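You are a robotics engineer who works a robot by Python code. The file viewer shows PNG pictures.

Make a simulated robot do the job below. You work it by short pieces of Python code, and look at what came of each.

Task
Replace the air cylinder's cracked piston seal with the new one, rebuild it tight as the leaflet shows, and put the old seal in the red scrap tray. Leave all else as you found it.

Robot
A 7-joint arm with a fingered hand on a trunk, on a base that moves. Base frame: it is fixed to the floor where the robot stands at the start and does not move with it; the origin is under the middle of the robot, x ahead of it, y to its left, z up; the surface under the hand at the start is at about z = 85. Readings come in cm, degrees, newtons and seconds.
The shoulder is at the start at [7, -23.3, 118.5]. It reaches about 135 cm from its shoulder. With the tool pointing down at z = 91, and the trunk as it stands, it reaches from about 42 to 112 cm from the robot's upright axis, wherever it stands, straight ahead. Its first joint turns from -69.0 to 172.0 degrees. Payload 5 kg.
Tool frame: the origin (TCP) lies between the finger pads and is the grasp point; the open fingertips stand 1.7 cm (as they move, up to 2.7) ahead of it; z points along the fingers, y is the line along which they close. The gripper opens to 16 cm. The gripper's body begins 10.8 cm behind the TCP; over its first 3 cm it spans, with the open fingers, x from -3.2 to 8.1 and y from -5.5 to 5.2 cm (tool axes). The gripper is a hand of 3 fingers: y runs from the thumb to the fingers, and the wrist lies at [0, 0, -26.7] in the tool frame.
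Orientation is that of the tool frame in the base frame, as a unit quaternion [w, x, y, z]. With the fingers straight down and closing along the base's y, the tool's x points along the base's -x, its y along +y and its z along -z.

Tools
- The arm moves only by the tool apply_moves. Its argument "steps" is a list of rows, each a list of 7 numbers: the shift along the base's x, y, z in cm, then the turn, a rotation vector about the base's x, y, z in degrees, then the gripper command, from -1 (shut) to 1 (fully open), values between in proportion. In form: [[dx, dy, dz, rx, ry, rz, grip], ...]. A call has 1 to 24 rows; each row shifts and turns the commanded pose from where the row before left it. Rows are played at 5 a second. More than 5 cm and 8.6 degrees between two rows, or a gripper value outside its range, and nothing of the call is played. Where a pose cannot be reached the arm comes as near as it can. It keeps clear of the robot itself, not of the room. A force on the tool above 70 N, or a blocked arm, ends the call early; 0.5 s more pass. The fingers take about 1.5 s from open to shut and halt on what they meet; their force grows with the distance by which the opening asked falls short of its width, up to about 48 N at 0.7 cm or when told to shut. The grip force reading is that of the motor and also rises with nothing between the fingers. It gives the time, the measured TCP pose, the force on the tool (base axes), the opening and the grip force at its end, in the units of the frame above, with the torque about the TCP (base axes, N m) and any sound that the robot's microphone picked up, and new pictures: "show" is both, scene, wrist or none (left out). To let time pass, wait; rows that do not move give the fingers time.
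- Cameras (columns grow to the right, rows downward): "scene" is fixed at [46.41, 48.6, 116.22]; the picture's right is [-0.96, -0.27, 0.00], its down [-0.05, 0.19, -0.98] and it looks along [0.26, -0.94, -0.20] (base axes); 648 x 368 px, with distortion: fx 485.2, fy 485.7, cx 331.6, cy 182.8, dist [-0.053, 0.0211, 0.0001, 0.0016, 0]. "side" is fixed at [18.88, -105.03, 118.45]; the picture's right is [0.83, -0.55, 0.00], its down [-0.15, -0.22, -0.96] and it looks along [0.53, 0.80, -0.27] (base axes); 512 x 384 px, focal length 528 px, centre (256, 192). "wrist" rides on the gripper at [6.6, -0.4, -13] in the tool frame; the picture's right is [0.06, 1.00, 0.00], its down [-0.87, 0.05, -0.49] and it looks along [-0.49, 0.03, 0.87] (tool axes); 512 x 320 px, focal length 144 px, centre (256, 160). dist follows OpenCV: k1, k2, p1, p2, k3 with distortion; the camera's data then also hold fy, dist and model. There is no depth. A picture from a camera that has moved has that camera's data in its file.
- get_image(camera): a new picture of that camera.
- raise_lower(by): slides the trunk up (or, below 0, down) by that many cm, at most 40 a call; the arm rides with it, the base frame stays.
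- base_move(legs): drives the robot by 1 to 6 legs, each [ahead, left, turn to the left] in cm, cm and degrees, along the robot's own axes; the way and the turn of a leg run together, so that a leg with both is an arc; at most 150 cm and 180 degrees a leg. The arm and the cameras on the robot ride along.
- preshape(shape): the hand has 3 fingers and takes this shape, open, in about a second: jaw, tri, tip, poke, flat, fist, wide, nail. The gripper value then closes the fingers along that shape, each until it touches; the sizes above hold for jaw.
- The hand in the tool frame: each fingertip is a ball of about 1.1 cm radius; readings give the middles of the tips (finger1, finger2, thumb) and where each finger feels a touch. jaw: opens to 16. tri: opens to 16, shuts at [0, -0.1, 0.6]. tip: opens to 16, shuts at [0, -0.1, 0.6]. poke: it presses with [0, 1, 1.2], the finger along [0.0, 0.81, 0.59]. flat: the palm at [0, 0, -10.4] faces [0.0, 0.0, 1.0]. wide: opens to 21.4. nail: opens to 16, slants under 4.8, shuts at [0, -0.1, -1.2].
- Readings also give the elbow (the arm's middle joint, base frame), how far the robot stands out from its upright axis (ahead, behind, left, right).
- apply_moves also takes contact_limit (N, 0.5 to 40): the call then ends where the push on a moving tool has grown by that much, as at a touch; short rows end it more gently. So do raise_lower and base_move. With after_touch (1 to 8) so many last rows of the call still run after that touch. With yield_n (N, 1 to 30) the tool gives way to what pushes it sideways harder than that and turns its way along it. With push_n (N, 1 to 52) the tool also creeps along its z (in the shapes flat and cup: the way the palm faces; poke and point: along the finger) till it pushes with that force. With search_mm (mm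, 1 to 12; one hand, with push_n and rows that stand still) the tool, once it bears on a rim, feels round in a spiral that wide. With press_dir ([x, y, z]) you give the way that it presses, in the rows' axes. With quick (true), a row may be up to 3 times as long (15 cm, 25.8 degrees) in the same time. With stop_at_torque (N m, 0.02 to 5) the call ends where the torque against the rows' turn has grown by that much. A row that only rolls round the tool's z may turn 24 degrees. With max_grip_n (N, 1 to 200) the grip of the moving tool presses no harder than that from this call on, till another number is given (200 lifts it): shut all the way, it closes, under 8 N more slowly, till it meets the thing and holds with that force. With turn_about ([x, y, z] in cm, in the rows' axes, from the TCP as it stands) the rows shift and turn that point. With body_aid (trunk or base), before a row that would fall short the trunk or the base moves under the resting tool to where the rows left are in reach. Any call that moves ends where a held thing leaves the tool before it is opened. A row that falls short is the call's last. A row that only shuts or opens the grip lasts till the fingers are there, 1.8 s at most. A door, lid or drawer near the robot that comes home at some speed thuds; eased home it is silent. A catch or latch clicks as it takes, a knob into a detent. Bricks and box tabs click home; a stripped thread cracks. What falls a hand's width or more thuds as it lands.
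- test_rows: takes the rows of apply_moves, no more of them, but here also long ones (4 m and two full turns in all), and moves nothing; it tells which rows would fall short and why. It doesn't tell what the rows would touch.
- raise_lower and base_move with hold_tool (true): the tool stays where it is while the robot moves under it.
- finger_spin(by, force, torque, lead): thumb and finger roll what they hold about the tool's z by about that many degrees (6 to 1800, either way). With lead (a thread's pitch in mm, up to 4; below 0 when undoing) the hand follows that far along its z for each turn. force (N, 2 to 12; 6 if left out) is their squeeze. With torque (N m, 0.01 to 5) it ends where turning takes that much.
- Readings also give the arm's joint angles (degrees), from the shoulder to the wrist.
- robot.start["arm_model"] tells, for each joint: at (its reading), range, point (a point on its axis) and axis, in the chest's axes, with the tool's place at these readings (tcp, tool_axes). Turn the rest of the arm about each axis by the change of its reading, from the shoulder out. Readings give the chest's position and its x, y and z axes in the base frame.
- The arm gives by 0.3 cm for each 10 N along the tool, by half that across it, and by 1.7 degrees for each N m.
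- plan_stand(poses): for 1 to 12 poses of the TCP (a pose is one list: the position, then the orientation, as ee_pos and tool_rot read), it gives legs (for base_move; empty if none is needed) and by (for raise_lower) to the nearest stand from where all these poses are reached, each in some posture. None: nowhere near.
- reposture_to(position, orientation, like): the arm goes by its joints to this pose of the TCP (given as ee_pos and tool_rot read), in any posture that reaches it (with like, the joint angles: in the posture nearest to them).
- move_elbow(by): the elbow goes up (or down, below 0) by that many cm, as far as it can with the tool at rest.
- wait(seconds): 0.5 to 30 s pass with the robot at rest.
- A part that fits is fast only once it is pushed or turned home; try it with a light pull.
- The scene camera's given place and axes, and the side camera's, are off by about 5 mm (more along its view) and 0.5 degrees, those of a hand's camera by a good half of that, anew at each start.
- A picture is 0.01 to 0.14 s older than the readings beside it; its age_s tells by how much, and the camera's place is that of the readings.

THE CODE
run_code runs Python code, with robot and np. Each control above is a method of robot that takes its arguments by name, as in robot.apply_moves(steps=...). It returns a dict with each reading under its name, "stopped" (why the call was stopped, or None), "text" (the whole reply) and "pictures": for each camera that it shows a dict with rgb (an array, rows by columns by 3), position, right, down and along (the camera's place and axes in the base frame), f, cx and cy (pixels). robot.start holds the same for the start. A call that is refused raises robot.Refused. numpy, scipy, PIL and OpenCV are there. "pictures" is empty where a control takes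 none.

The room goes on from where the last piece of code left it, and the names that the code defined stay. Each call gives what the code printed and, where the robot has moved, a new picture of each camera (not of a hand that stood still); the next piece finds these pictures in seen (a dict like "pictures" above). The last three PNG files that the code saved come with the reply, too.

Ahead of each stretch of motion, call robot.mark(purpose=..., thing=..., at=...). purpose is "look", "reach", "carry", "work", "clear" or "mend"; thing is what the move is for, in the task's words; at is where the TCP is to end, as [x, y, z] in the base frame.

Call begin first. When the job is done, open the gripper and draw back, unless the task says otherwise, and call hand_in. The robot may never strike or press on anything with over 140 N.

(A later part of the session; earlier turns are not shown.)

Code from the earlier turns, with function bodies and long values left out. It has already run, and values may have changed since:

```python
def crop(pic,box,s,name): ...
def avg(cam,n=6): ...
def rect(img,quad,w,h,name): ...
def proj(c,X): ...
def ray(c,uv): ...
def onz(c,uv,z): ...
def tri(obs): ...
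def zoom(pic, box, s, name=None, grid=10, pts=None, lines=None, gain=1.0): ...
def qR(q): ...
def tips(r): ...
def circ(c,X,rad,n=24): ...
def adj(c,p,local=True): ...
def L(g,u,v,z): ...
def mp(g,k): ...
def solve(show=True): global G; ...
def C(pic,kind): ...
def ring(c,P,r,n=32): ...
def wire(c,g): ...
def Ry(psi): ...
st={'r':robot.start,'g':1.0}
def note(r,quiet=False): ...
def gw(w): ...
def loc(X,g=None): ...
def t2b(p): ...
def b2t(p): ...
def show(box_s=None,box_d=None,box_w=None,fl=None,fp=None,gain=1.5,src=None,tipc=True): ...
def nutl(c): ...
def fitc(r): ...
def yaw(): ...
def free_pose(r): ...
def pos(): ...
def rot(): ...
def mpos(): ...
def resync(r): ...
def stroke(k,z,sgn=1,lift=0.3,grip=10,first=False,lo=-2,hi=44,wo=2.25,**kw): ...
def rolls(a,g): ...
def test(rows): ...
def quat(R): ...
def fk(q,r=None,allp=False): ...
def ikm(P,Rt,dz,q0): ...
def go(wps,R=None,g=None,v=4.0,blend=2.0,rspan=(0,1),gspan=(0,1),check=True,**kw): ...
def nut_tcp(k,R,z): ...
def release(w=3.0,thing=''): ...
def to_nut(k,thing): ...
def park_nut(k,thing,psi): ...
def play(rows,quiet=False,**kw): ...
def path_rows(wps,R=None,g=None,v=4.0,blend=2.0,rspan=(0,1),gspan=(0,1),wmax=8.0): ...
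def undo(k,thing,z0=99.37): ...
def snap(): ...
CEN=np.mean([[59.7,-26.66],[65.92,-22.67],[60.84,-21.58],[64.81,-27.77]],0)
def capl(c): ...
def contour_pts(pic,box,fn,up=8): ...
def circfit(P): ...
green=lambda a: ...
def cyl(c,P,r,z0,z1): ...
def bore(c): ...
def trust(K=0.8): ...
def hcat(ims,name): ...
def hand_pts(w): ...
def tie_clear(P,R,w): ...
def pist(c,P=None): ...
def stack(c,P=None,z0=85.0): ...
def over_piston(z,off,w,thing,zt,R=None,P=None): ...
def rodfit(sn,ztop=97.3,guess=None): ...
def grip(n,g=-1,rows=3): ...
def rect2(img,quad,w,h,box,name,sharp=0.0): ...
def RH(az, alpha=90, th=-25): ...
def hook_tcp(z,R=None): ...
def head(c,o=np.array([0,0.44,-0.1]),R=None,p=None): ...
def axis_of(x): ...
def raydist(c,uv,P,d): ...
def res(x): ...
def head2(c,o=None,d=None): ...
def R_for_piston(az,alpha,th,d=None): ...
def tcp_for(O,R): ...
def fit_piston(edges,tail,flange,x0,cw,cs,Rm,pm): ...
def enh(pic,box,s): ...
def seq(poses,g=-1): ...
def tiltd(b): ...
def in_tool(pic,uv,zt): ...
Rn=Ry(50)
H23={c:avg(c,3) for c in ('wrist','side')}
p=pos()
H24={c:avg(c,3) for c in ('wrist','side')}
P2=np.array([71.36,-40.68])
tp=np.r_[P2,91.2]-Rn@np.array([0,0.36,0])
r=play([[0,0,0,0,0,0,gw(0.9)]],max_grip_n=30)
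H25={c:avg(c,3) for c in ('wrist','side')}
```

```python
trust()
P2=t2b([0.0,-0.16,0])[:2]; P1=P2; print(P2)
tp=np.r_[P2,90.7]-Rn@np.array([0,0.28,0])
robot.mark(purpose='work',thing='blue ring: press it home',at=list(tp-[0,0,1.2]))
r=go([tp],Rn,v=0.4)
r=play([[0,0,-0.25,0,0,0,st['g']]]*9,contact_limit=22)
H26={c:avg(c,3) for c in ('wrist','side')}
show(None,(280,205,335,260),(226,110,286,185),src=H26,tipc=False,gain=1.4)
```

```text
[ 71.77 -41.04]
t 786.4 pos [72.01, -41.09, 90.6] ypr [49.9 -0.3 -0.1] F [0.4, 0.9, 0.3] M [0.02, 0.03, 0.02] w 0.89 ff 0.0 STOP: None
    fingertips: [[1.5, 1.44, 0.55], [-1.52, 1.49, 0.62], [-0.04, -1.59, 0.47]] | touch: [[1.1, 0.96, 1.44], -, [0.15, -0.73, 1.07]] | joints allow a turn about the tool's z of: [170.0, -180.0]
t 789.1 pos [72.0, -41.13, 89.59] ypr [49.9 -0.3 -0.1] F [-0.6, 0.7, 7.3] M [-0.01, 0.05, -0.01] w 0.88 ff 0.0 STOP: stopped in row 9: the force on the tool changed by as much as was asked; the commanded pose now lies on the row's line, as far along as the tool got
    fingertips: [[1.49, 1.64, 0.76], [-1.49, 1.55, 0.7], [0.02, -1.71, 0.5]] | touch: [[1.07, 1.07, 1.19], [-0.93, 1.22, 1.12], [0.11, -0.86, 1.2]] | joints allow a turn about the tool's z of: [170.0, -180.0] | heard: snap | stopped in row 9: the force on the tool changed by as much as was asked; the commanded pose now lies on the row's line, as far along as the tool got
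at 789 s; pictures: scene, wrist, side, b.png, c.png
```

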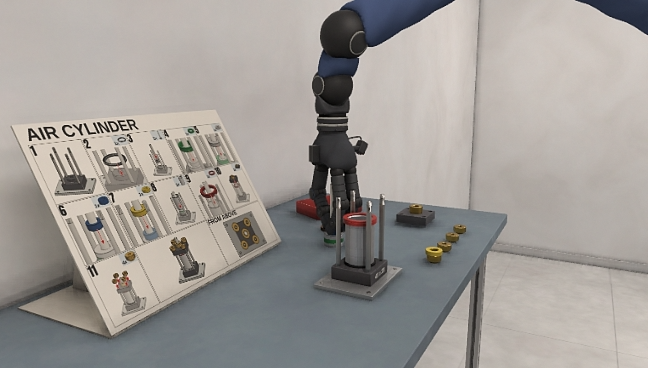

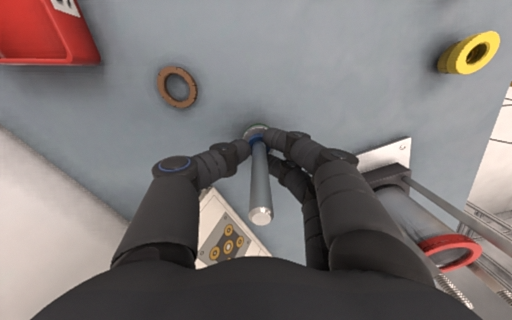

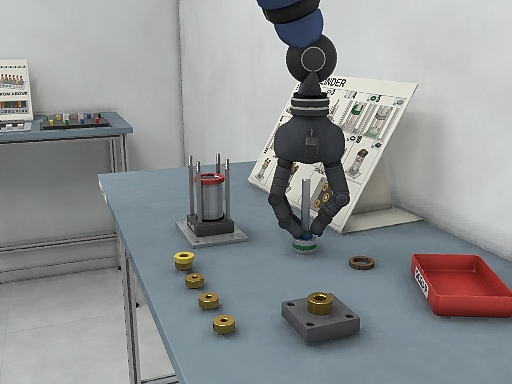

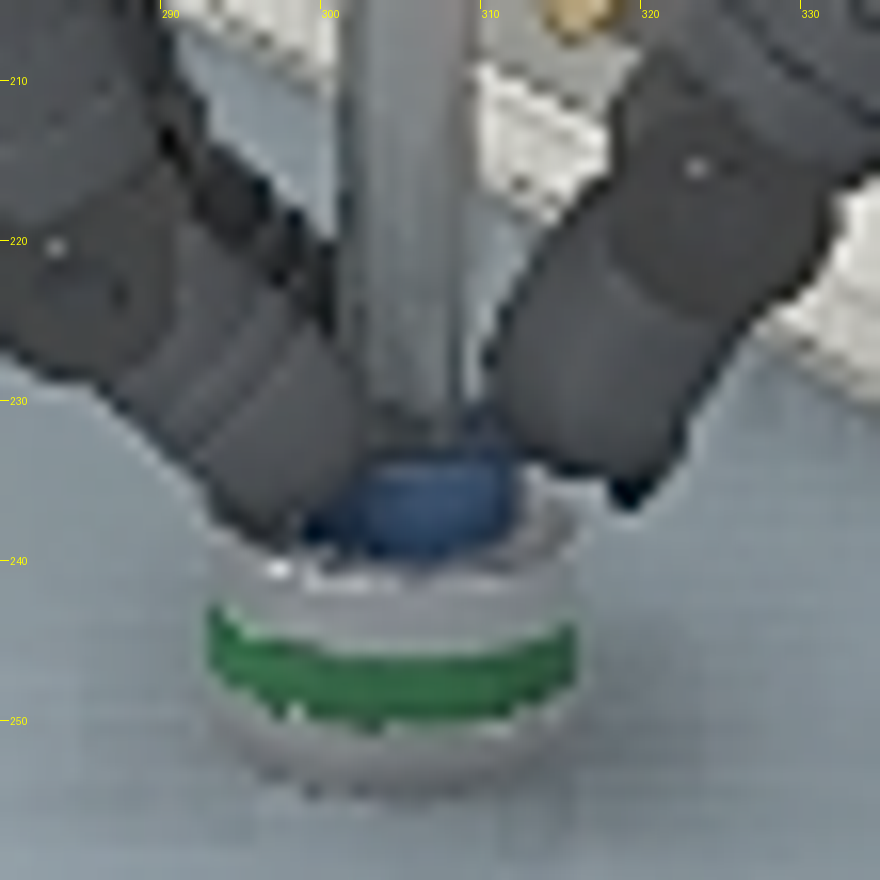

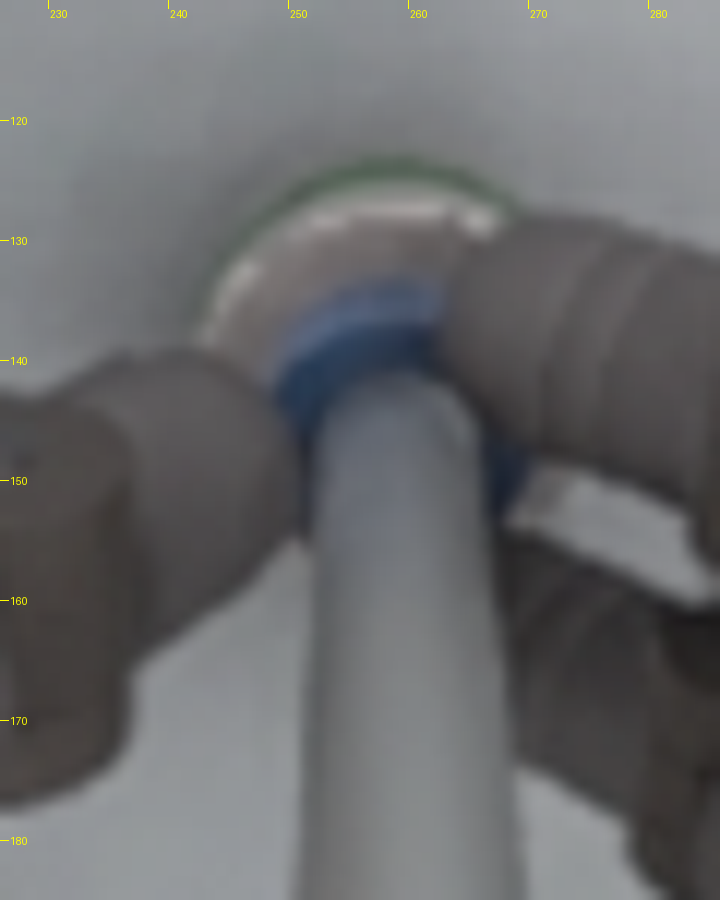

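```python
trust()
P2=t2b([0.0,0.3,0])[:2]; P1=P2; print(P2)
robot.mark(purpose='clear',thing='blue ring',at=[72,-41.1,101])
r=play([[0,0,0.5,0,0,0,gw(1.3)]],quiet=True,max_grip_n=6)
Rn=Ry(48); tp=np.array([51.97,-36.68,87.45]); p=pos()
robot.mark(purpose='reach',thing='yellow ring',at=list(tp))
r=go([[p[0],p[1],104],[tp[0],tp[1]-2,101],[tp[0],tp[1],93],tp+[0,0,1.3]],Rn,gw(3.1),v=3.2,blend=4,gspan=(0.05,0.5))
H27={c:avg(c,4) for c in ('wrist','side','scene')}
YO=np.array([0,0.35,0])
show((412,235,457,275),(282,210,328,260),(216,110,296,190),src=H27,tipc=False,gain=1.4,fl=lambda c:[ring(c,np.r_[P2,88.33],1.25),ring(c,np.r_[(mpos()+rot()@YO)[:2],87.3],1.52)])
```

```text
[ 71.77 -40.94]
t 793.9 pos [52.13, -36.73, 88.66] ypr [47.8  0.1  0. ] F [-0.1, 0.5, -0.5] M [0.02, 0.0, 0.0] w 2.9 ff 0.1 STOP: None
    fingertips: [[1.51, 2.56, 0.75], [-1.51, 2.58, 0.69], [-0.03, -2.69, 0.49]] | joints allow a turn about the tool's z of: [150.0, -190.0]
at 794 s; pictures: scene, wrist, side, a.png, b.png, c.png
```

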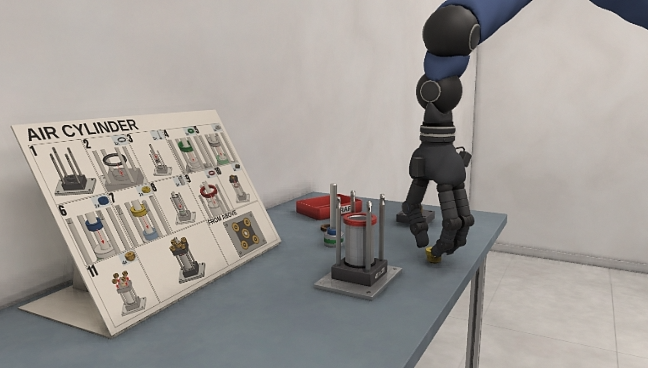

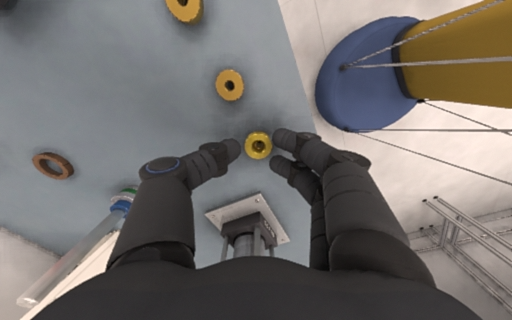

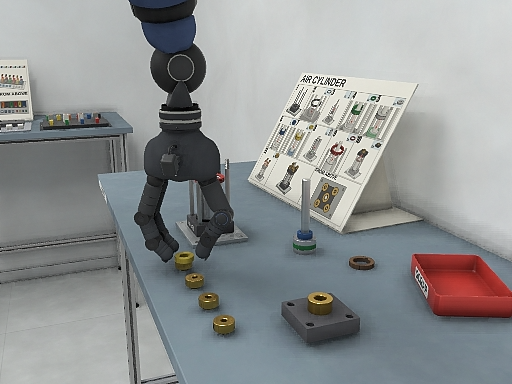

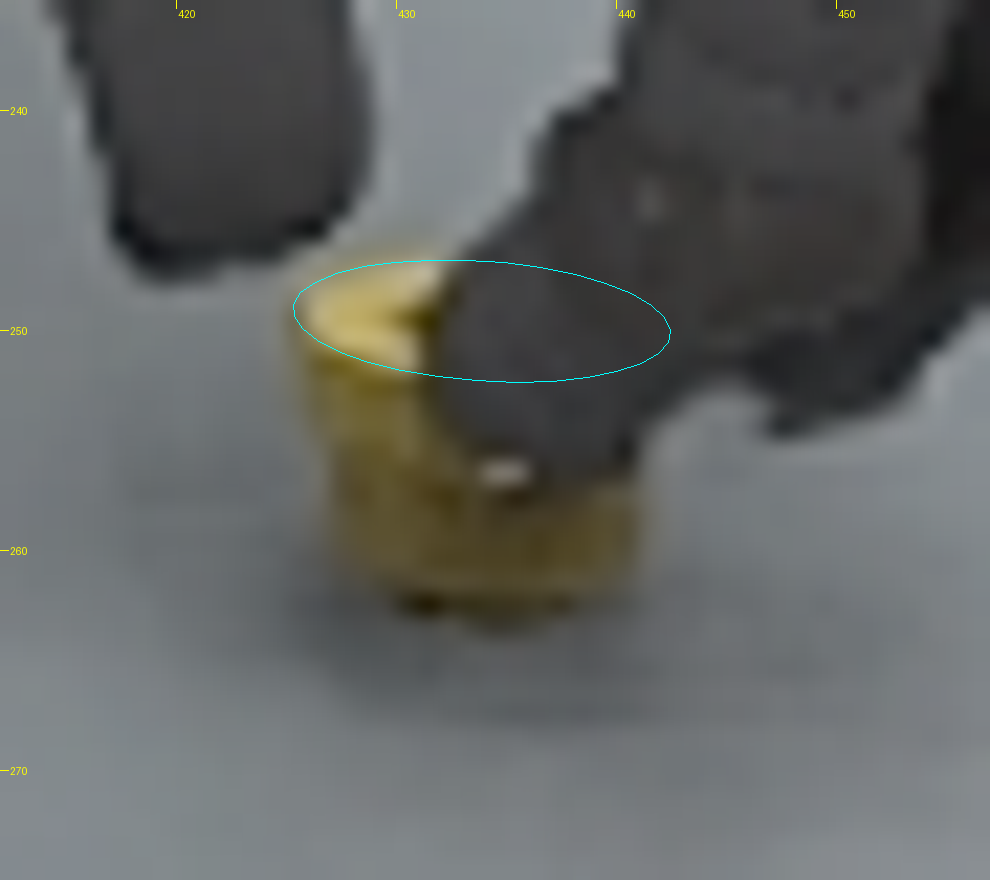

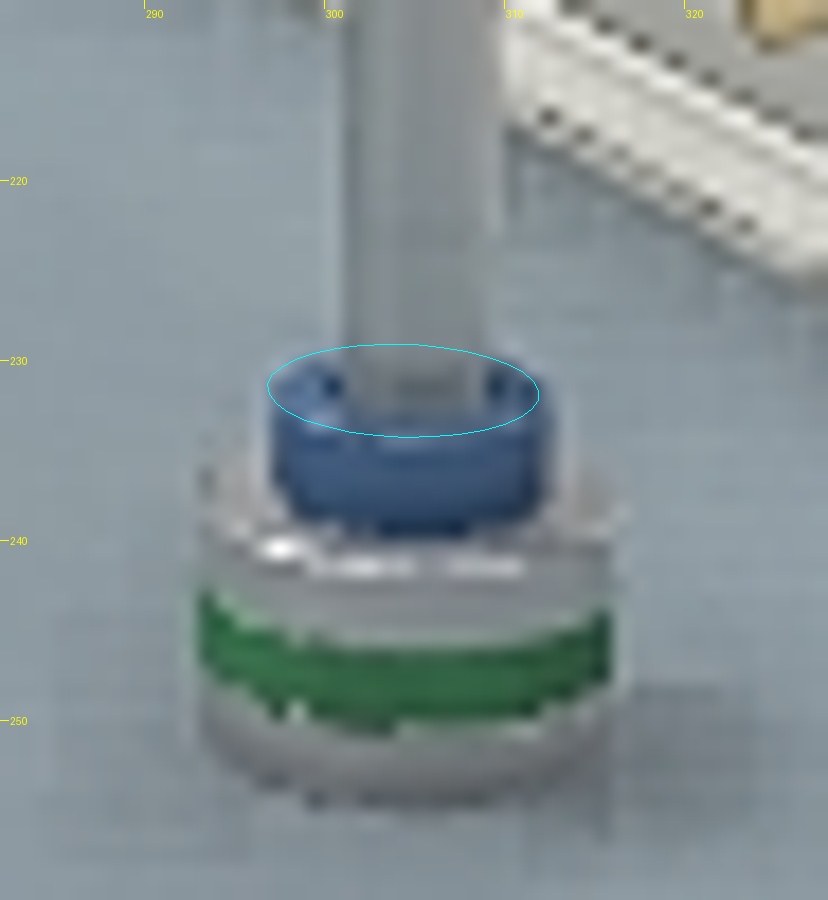

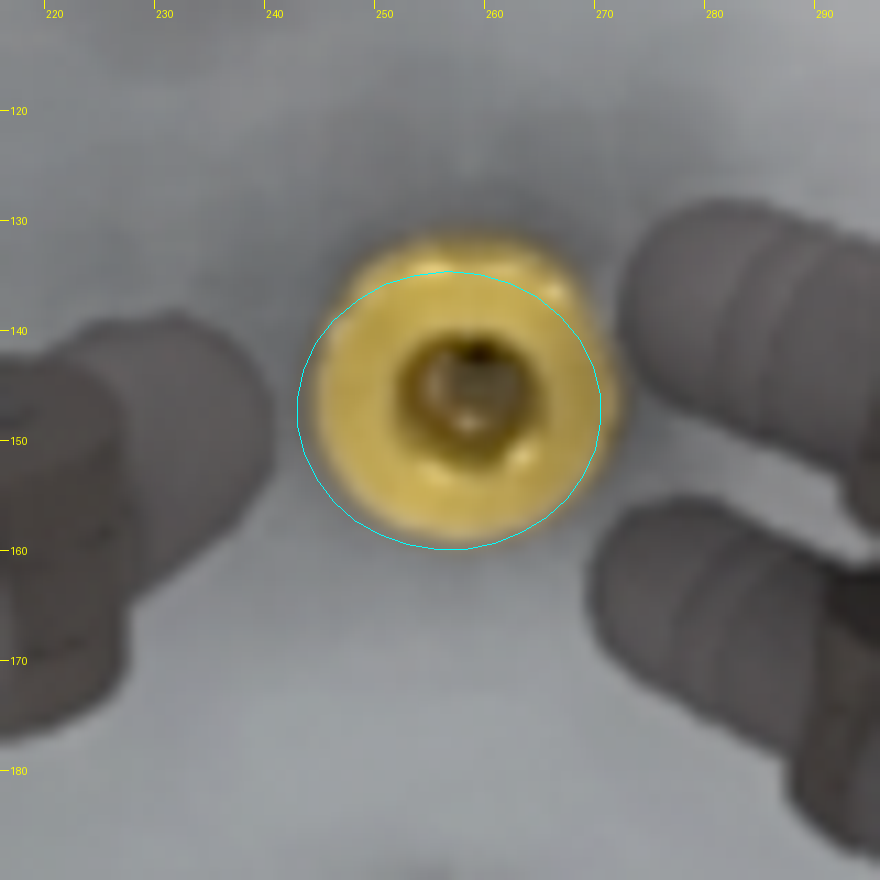

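```python
trust()
r=go([tp],Rn,v=0.45)
r=grip(6)
YG=avg('wrist',4)
q=in_tool(YG,(258.5,151.5),0.2); print(q)
P2=np.array([71.81,-40.99]); P1=P2
Rn=Ry(50); t2=np.r_[P2,99.1]-Rn@YO; p=pos()
robot.mark(purpose='carry',thing='yellow ring',at=[t2[0],t2[1],89.3])
r=go([[p[0],p[1],96],[p[0]+6,p[1]-3.5,102],[t2[0],t2[1],101.8],t2],Rn,v=3.0,blend=4)
r=note(robot.wait(seconds=0.5))
H28={c:avg(c,5) for c in ('wrist','side','scene')}
show((313,160,358,200),(283,152,328,195),(226,110,286,175),src=H28,tipc=False,gain=1.4,fl=lambda c:[ring(c,np.r_[P2,97.3],0.5),ring(c,mpos()+rot()@(YO+[0,0,0.2]),0.72),ring(c,mpos()+rot()@(YO+[0,0,0.2]),1.52),ring(c,np.r_[P2,86.5],2.0)])
```

```text
t 794.9 pos [51.83, -36.47, 87.42] ypr [47.8  0.1  0. ] F [0.4, 0.4, -0.2] M [0.01, -0.02, 0.01] w 2.9 ff 0.0 STOP: None
    fingertips: [[1.51, 2.56, 0.75], [-1.51, 2.58, 0.69], [-0.03, -2.69, 0.49]] | joints allow a turn about the tool's z of: [150.0, -190.0]
t 796.3 pos [51.81, -36.46, 87.42] ypr [47.8  0.1  0. ] F [-0.8, 0.0, 0.2] M [-0.03, 0.0, 0.0] w 1.8 ff 6.2 STOP: None
    mean force: [-0.08, 0.08, 0.14] | fingertips: [[1.46, 2.04, 0.6], [-1.56, 2.06, 0.72], [0.02, -2.16, 0.53]] | touch: [[1.01, 1.32, 0.62], [-1.02, 1.31, 0.58], [0.04, -1.16, 0.42]] | joints allow a turn about the tool's z of: [150.0, -190.0]
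touch circle: tool [0.   0.29] r 1.45 base [ 51.66 -36.35  86.89]
[-0.03  0.24  0.2 ]
t 799.6 pos [72.05, -41.31, 99.12] ypr [50.   0.4  0. ] F [0.2, 0.4, 0.7] M [-0.02, -0.01, 0.01] w 1.8 ff 5.9 STOP: None
    fingertips: [[1.46, 2.04, 0.6], [-1.56, 2.06, 0.72], [0.02, -2.16, 0.53]] | touch: [[0.99, 1.33, 0.54], [-0.99, 1.3, 0.62], [0.05, -1.16, 0.49]] | joints allow a turn about the tool's z of: [170.0, -180.0]
t 800.1 pos [72.04, -41.3, 99.13] ypr [50.   0.4  0. ] F [0.1, 0.3, -0.3] M [0.01, -0.04, -0.03] w 1.8 ff 5.8 STOP: None
    mean force: [-0.19, 0.07, 0.22] | fingertips: [[1.46, 2.04, 0.6], [-1.56, 2.06, 0.72], [0.02, -2.16, 0.53]] | touch: [[1.04, 1.31, 0.56], [-1.0, 1.28, 0.65], [-0.03, -1.23, 0.48]]
at 800 s; pictures: scene, wrist, side, a.png, b.png, c.png
```

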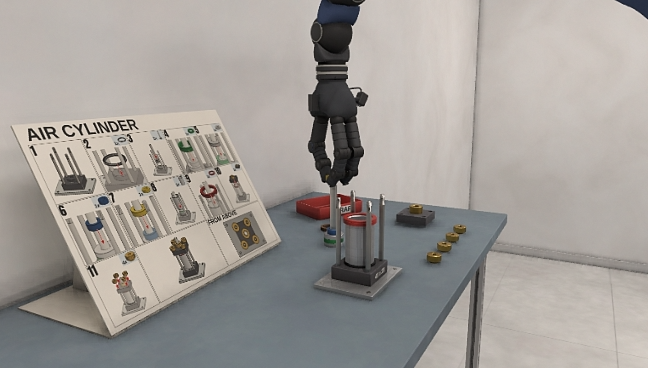

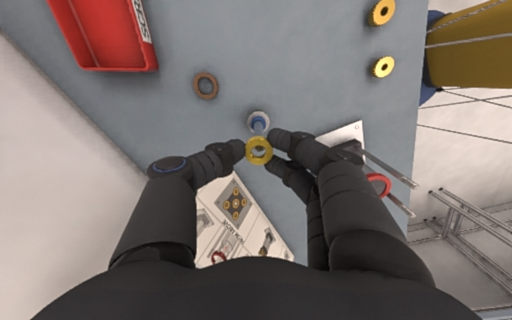

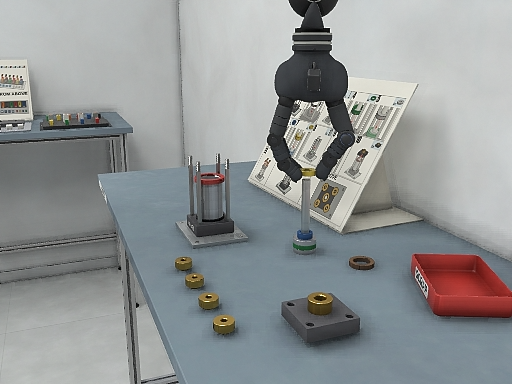

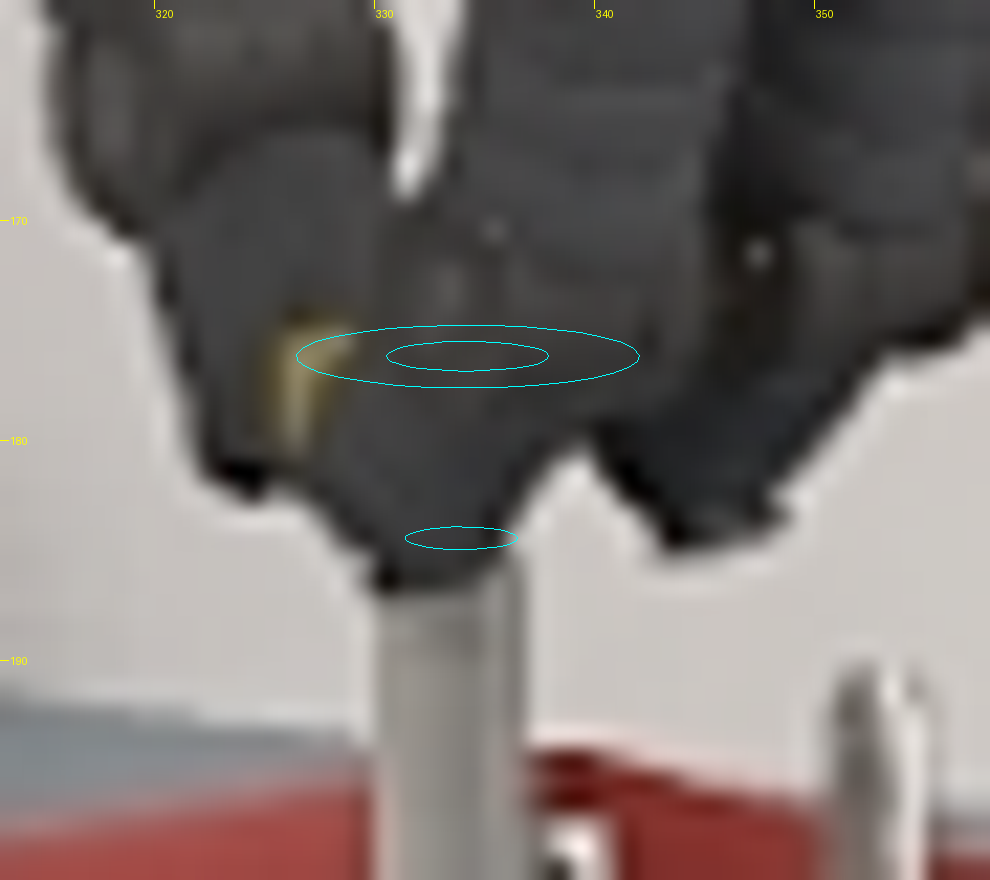

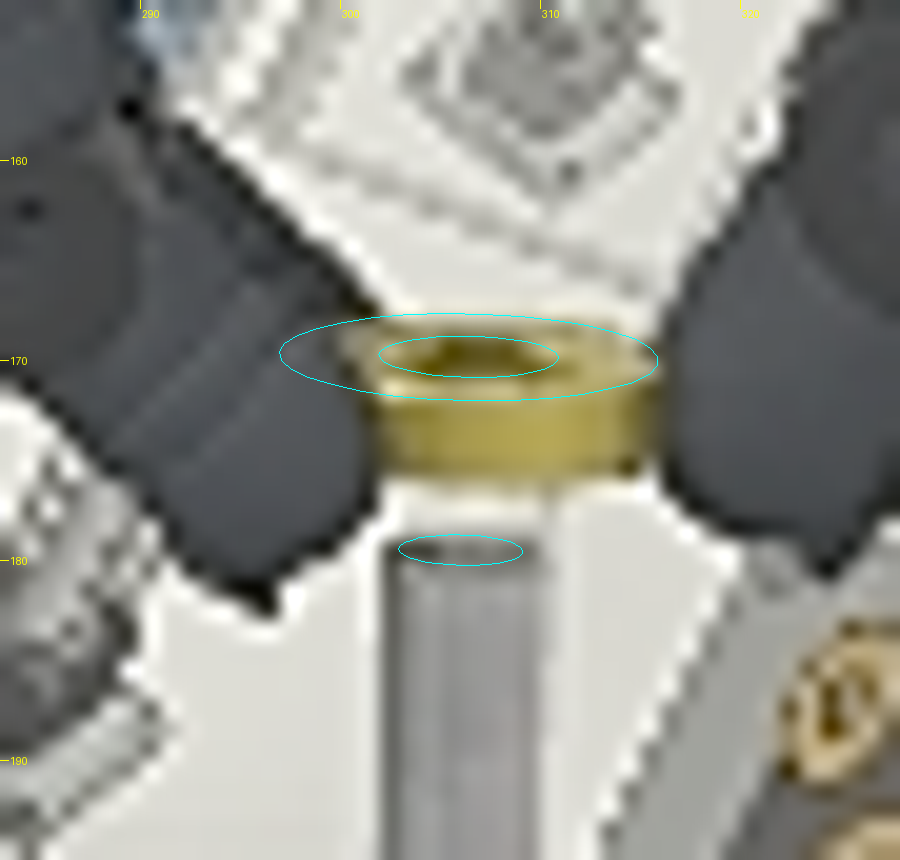

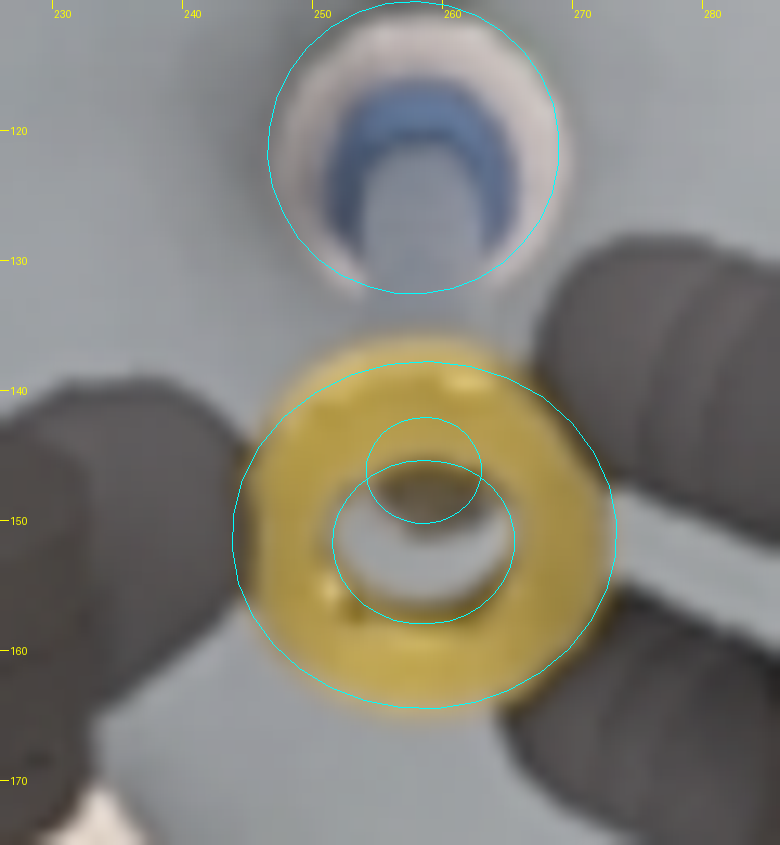

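```python
r=play([[-0.09,0.11,-0.25,0,0,0,-1]]+[[0,0,-0.45,0,0,0,-1]]*5,contact_limit=2)
if not r['stopped']:
    p=pos(); r=go([[p[0]+0.03,p[1]-0.03,90.3]],v=1.3,contact_limit=3.5)
    if not r['stopped']: r=go([pos()-[0,0,1.5]],v=0.35,contact_limit=3.5)
H29={c:avg(c,3) for c in ('wrist','side')}
show(None,(280,205,335,260),(226,110,286,185),src=H29,tipc=False,gain=1.4,fl=lambda c:[ring(c,np.r_[P2,89.1],1.52)])
```

```text
t 801.7 pos [71.89, -41.17, 96.57] ypr [50.   0.4  0. ] F [0.2, 0.4, -0.1] M [0.0, 0.02, -0.02] w 1.8 ff 5.5 STOP: None
    fingertips: [[1.46, 2.04, 0.6], [-1.56, 2.06, 0.72], [0.02, -2.16, 0.53]] | touch: [[0.91, 1.33, 0.59], [-1.02, 1.32, 0.57], [0.03, -1.13, 0.53]] | joints allow a turn about the tool's z of: [170.0, -180.0]
t 804.7 pos [71.96, -41.07, 90.26] ypr [50.   0.4  0. ] F [-0.4, -0.3, -0.6] M [-0.02, -0.02, 0.02] w 1.81 ff 5.9 STOP: None
    fingertips: [[1.49, 2.02, 0.64], [-1.53, 2.02, 0.63], [0.02, -2.16, 0.53]] | touch: [[1.02, 1.33, 0.72], [-1.03, 1.23, 0.57], [-0.02, -1.22, 0.46]] | joints allow a turn about the tool's z of: [170.0, -180.0]
t 806.4 pos [72.04, -41.17, 89.28] ypr [50.   0.4  0.2] F [0.2, -0.7, 0.6] M [0.03, 0.03, 0.02] w 1.74 ff 5.9 STOP: stopped in row 6: the force on the tool changed by as much as was asked; the commanded pose now lies on the row's line, as far along as the tool got
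    fingertips: [[1.52, 1.89, 0.52], [-1.45, 1.8, 0.61], [0.13, -2.08, 0.41]] | touch: [[1.14, 1.33, 0.93], [-1.14, 1.25, 0.64], [-0.01, -1.21, 0.53]] | joints allow a turn about the tool's z of: [170.0, -180.0] | stopped in row 6: the force on the tool changed by as much as was asked; the commanded pose now lies on the row's line, as far along as the tool got
at 806 s; pictures: scene, wrist, side, b.png, c.png
```

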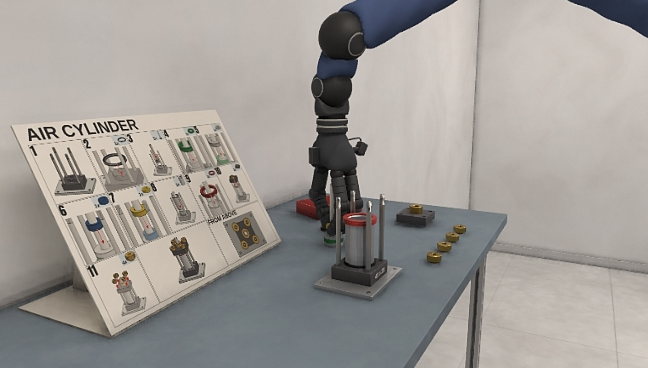

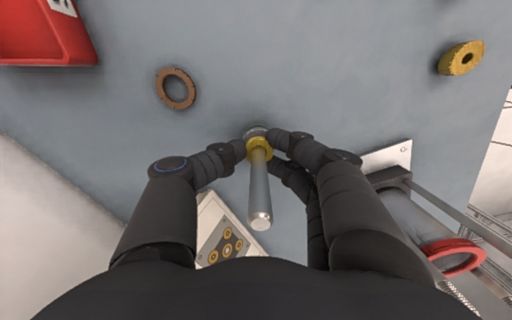

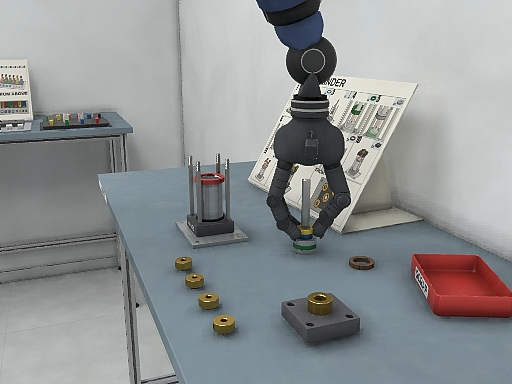

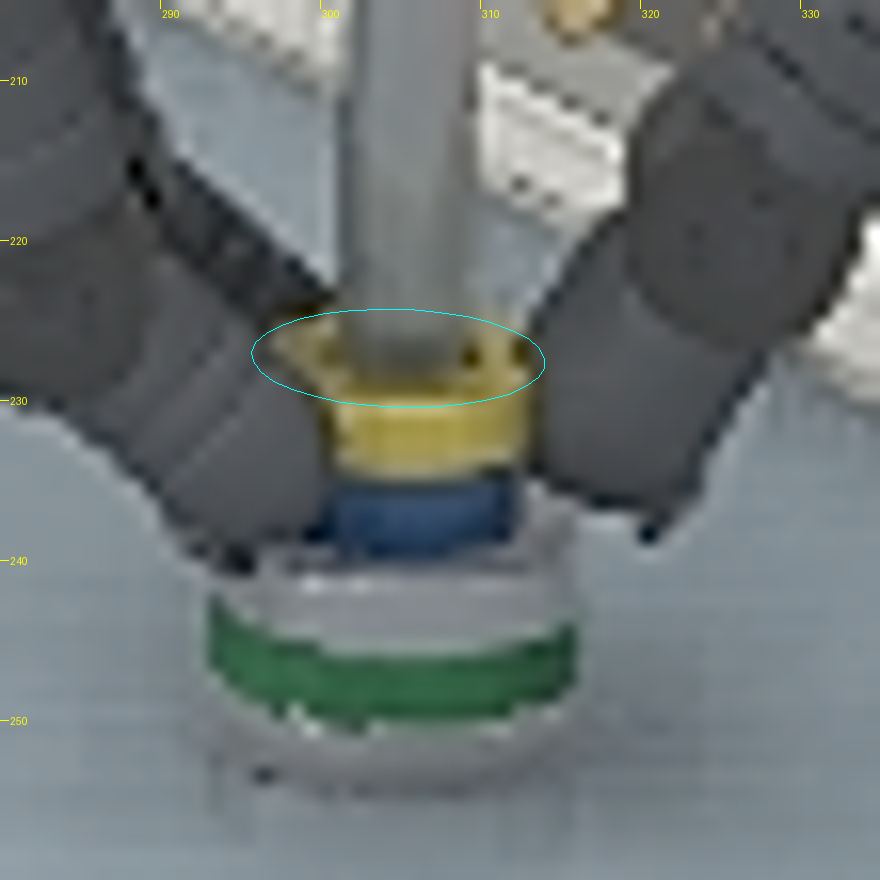

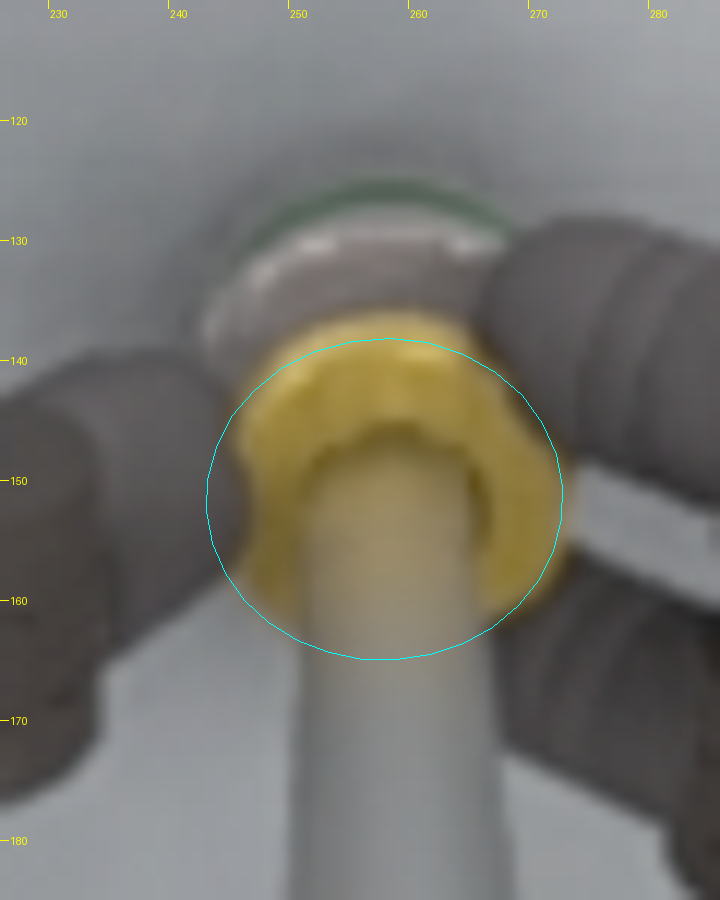

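```python
P2=np.array([71.81,-40.99]); P1=P2
RO=np.array([0.8,0.04,0]); Rn=Ry(47.7); tp=np.r_[P2,96.43]-Rn@RO
robot.mark(purpose='reach',thing='piston rod',at=list(tp))
r=play([[0,0,0,0,0,0,gw(2.7)]],quiet=True)
p=pos()
r=go([p+[0,0,2.0],tp-[0,0,2.5],tp],Rn,gw(1.7),v=1.6,gspan=(0.35,0.7))
r=note(robot.wait(seconds=0.5))
H30={c:avg(c,4) for c in ('wrist','side','scene')}
show(None,(283,160,328,260),(226,110,286,175),src=H30,tipc=False,gain=1.4,fl=lambda c:[ring(c,np.r_[P2,97.3],0.5),ring(c,mpos()+rot()@(RO+[0,0,-0.87]),0.7)])
```

```text
t 809.4 pos [72.46, -40.44, 96.65] ypr [48.2 -0.2 -0.2] F [0.0, 0.8, 0.4] M [-0.01, 0.0, 0.01] w 1.71 ff 0.2 STOP: None
    fingertips: [[1.5, 1.74, 0.58], [-1.44, 1.87, 0.54], [0.07, -1.96, 0.52]] | joints allow a turn about the tool's z of: [170.0, -180.0]
t 809.9 pos [72.43, -40.45, 96.64] ypr [48.2 -0.2 -0.2] F [-0.2, -0.5, 0.0] M [-0.01, -0.01, 0.02] w 1.73 ff 0.1 STOP: None
    mean force: [-0.41, 0.1, -0.4] | fingertips: [[1.55, 1.95, 0.44], [-1.44, 1.87, 0.54], [0.02, -2.02, 0.54]]
at 810 s; pictures: scene, wrist, side, b.png, c.png
```

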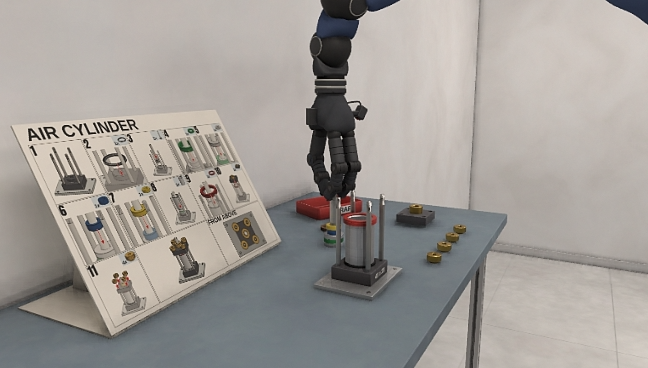

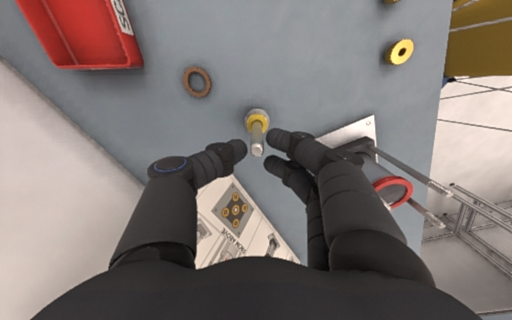

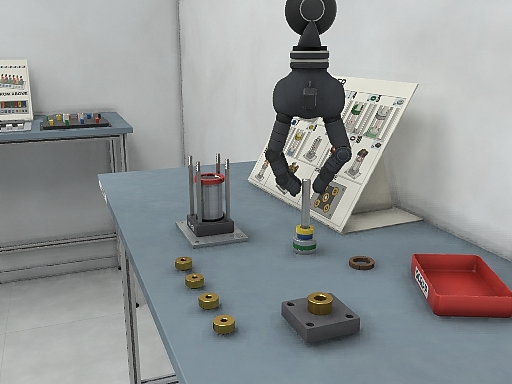

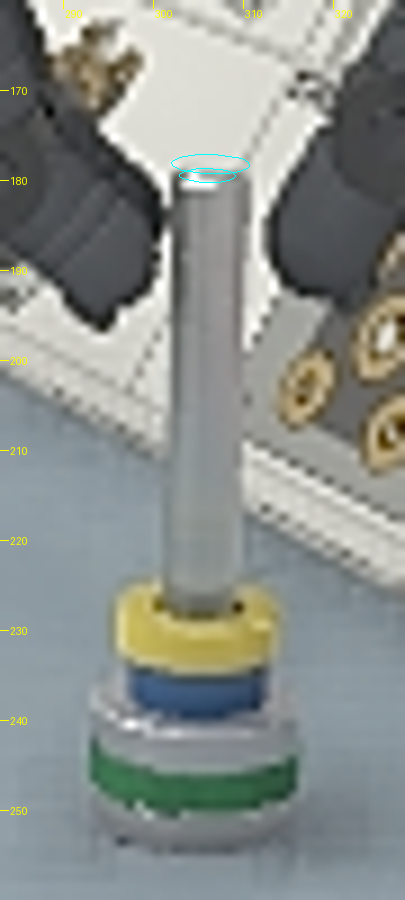

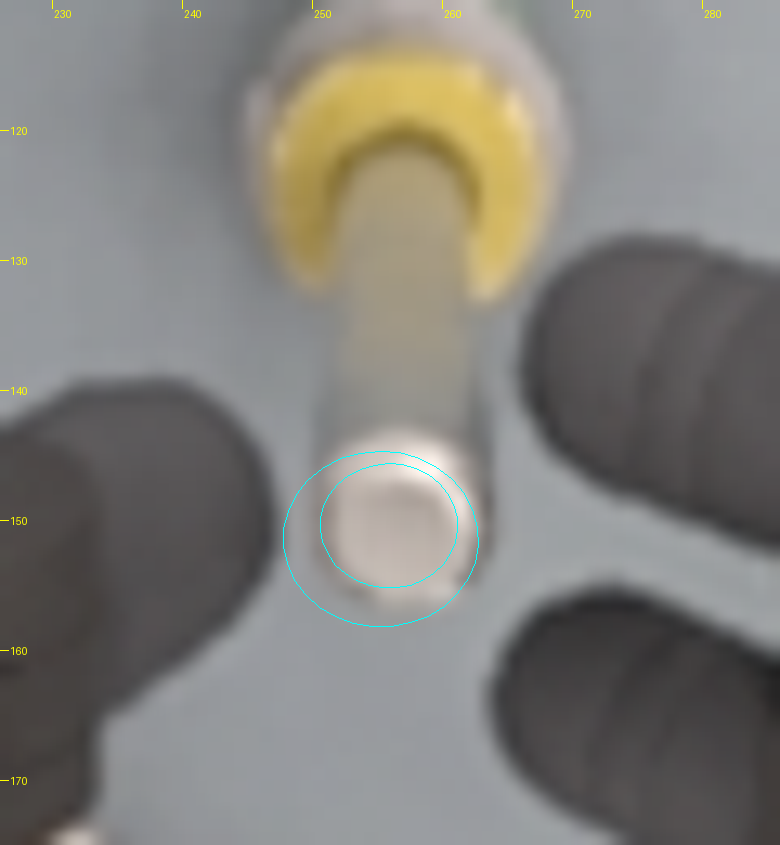

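```python
q=in_tool(H30['wrist'],(256.8,151.0),mpos()[2]-97.3); print(q)
d=rot()@np.r_[q[:2]-np.array([0.76,0.0]),0]; print(d)
r=play([[d[0],d[1],-0.25,0,0,0,gw(1.7)],[0,0,0,0,0,0,gw(0.25)],[0,0,0,0,0,0,gw(0.25)]],max_grip_n=5)
r=play([[0,0,0,0,0,0,gw(0.2)]]*2,max_grip_n=13)
H31={c:avg(c,4) for c in ('wrist','side','scene')}
show(None,(283,160,328,260),(226,105,286,175),src=H31,tipc=False,gain=1.4,fl=lambda c:[ring(c,np.r_[P2,97.3],0.5),ring(c,np.r_[P2,85.0],1.93)])
```

```text
[ 0.45  0.04 -0.66]
[0.18 0.26 0.  ]
t 811.2 pos [72.5, -40.29, 96.28] ypr [48.  -0.2 -0.1] F [0.3, 0.1, 0.5] M [0.0, 0.01, 0.02] w 0.38 ff 4.6 STOP: None
    mean force: [-0.15, 0.53, 0.1] | fingertips: [[1.53, 1.57, 0.71], [-1.49, 0.77, 0.52], [0.01, -1.21, 0.4]] | touch: [[1.27, 0.73, 0.72], -, [0.6, -0.34, 0.41]] | joints allow a turn about the tool's z of: [170.0, -180.0]
t 811.9 pos [72.49, -40.29, 96.28] ypr [48.  -0.3  0. ] F [0.0, -0.5, 0.8] M [0.0, 0.02, 0.03] w 0.19 ff 13.2 STOP: None
    mean force: [-0.15, 0.29, 0.14] | fingertips: [[1.53, 1.57, 0.71], [-1.49, 0.32, 0.34], [0.02, -1.13, 0.37]] | touch: [[1.3, 0.82, 0.67], -, [0.58, -0.34, 0.44]] | joints allow a turn about the tool's z of: [170.0, -180.0]
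at 812 s; pictures: scene, wrist, side, b.png, c.png
```

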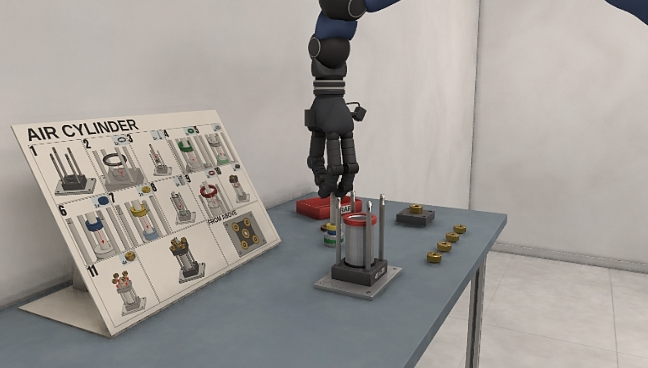

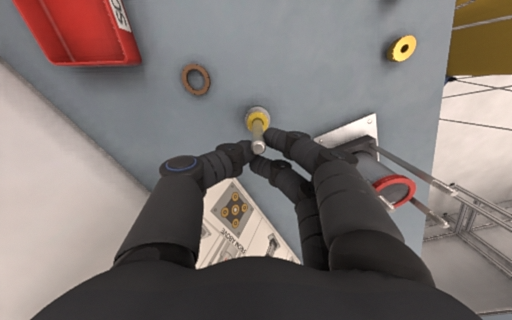

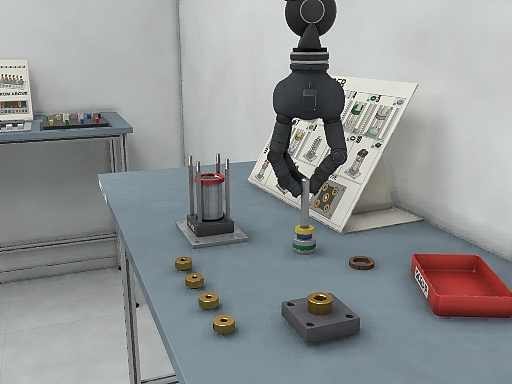

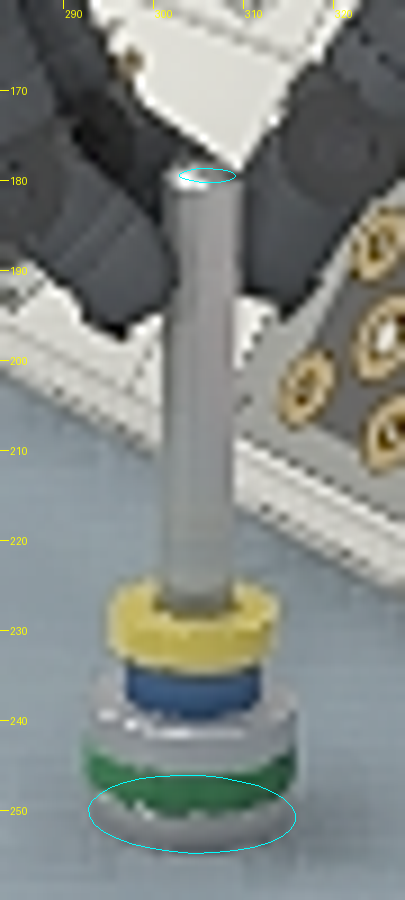

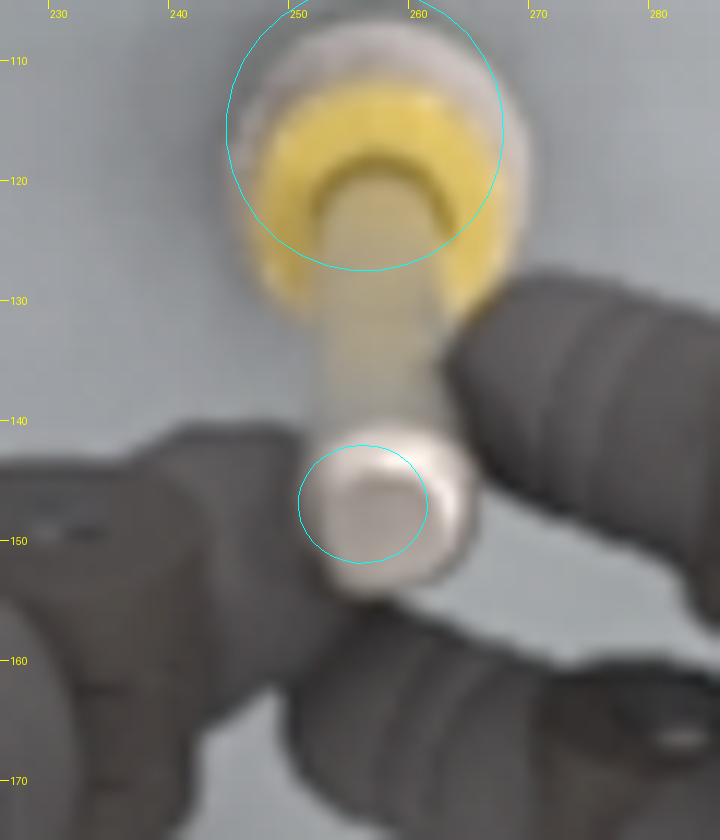

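```python
q=in_tool(H31['wrist'],(258.0,148.6),mpos()[2]-97.3); print(q)
RO=np.r_[q[:2],0]; BL=mpos()[2]-85.0; print(BL)
Rn=rot(); tp=np.r_[CEN,96.9+BL]-Rn@RO
robot.mark(purpose='carry',thing='piston into the barrel',at=[tp[0],tp[1],88.97+BL]); p=pos()
r=go([p+[0,0,2.0]],v=0.9)
if not r['stopped']:
    r=go([[p[0],p[1],114],[tp[0],tp[1],114],tp+[0,0,3.2]],Rn,v=2.2,blend=4)
    r=note(robot.wait(seconds=0.6))
    H32={c:avg(c,4) for c in ('wrist','side','scene')}
    def hang(c,dz=None):
        z0=mpos()[2]-BL
        return [ring(c,np.r_[CEN,z0],1.93),ring(c,np.r_[CEN,z0+1.5],2.0),ring(c,np.r_[CEN,z0+12.3],0.5),ring(c,np.r_[CEN,95.6],2.05),ring(c,np.r_[CEN,95.6],2.65)]
    show((335,105,390,230),(180,70,240,190),(226,90,286,165),src=H32,tipc=False,gain=1.4,fl=hang)
```

```text
[ 0.88  0.13 -1.02]
11.280000000000001
t 813.1 pos [72.6, -40.25, 98.2] ypr [48.  -0.2 -0.1] F [-0.7, 0.1, -1.3] M [0.0, 0.02, 0.02] w 0.2 ff 13.1 STOP: None
    fingertips: [[1.53, 1.57, 0.71], [-1.49, 0.32, 0.34], [0.02, -1.13, 0.37]] | touch: [[1.32, 0.81, 0.59], -, [0.56, -0.29, 0.52]] | joints allow a turn about the tool's z of: [170.0, -180.0]
t 817.1 pos [63.4, -24.15, 111.36] ypr [48.1 -0.2 -0.2] F [-0.6, 0.7, -2.3] M [-0.01, -0.05, -0.03] w 0.06 ff 13.2 STOP: None
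    fingertips: [[1.49, 1.54, 0.67], [-1.49, 0.32, 0.34], [0.01, -1.07, 0.49]] | touch: [[1.3, 0.74, 0.61], -, [0.56, -0.4, 0.46]] | joints allow a turn about the tool's z of: [150.0, -190.0]
t 818.0 pos [63.41, -24.17, 111.36] ypr [48.1 -0.2 -0.2] F [-0.2, -0.4, -1.9] M [0.02, -0.02, 0.04] w 0.06 ff 12.7 STOP: None
    mean force: [-0.18, 0.31, -2.22] | fingertips: [[1.49, 1.54, 0.67], [-1.49, 0.32, 0.34], [0.01, -1.07, 0.49]] | touch: [[1.33, 0.7, 0.63], -, [0.56, -0.39, 0.52]]
at 818 s; pictures: scene, wrist, side, a.png, b.png, c.png
```

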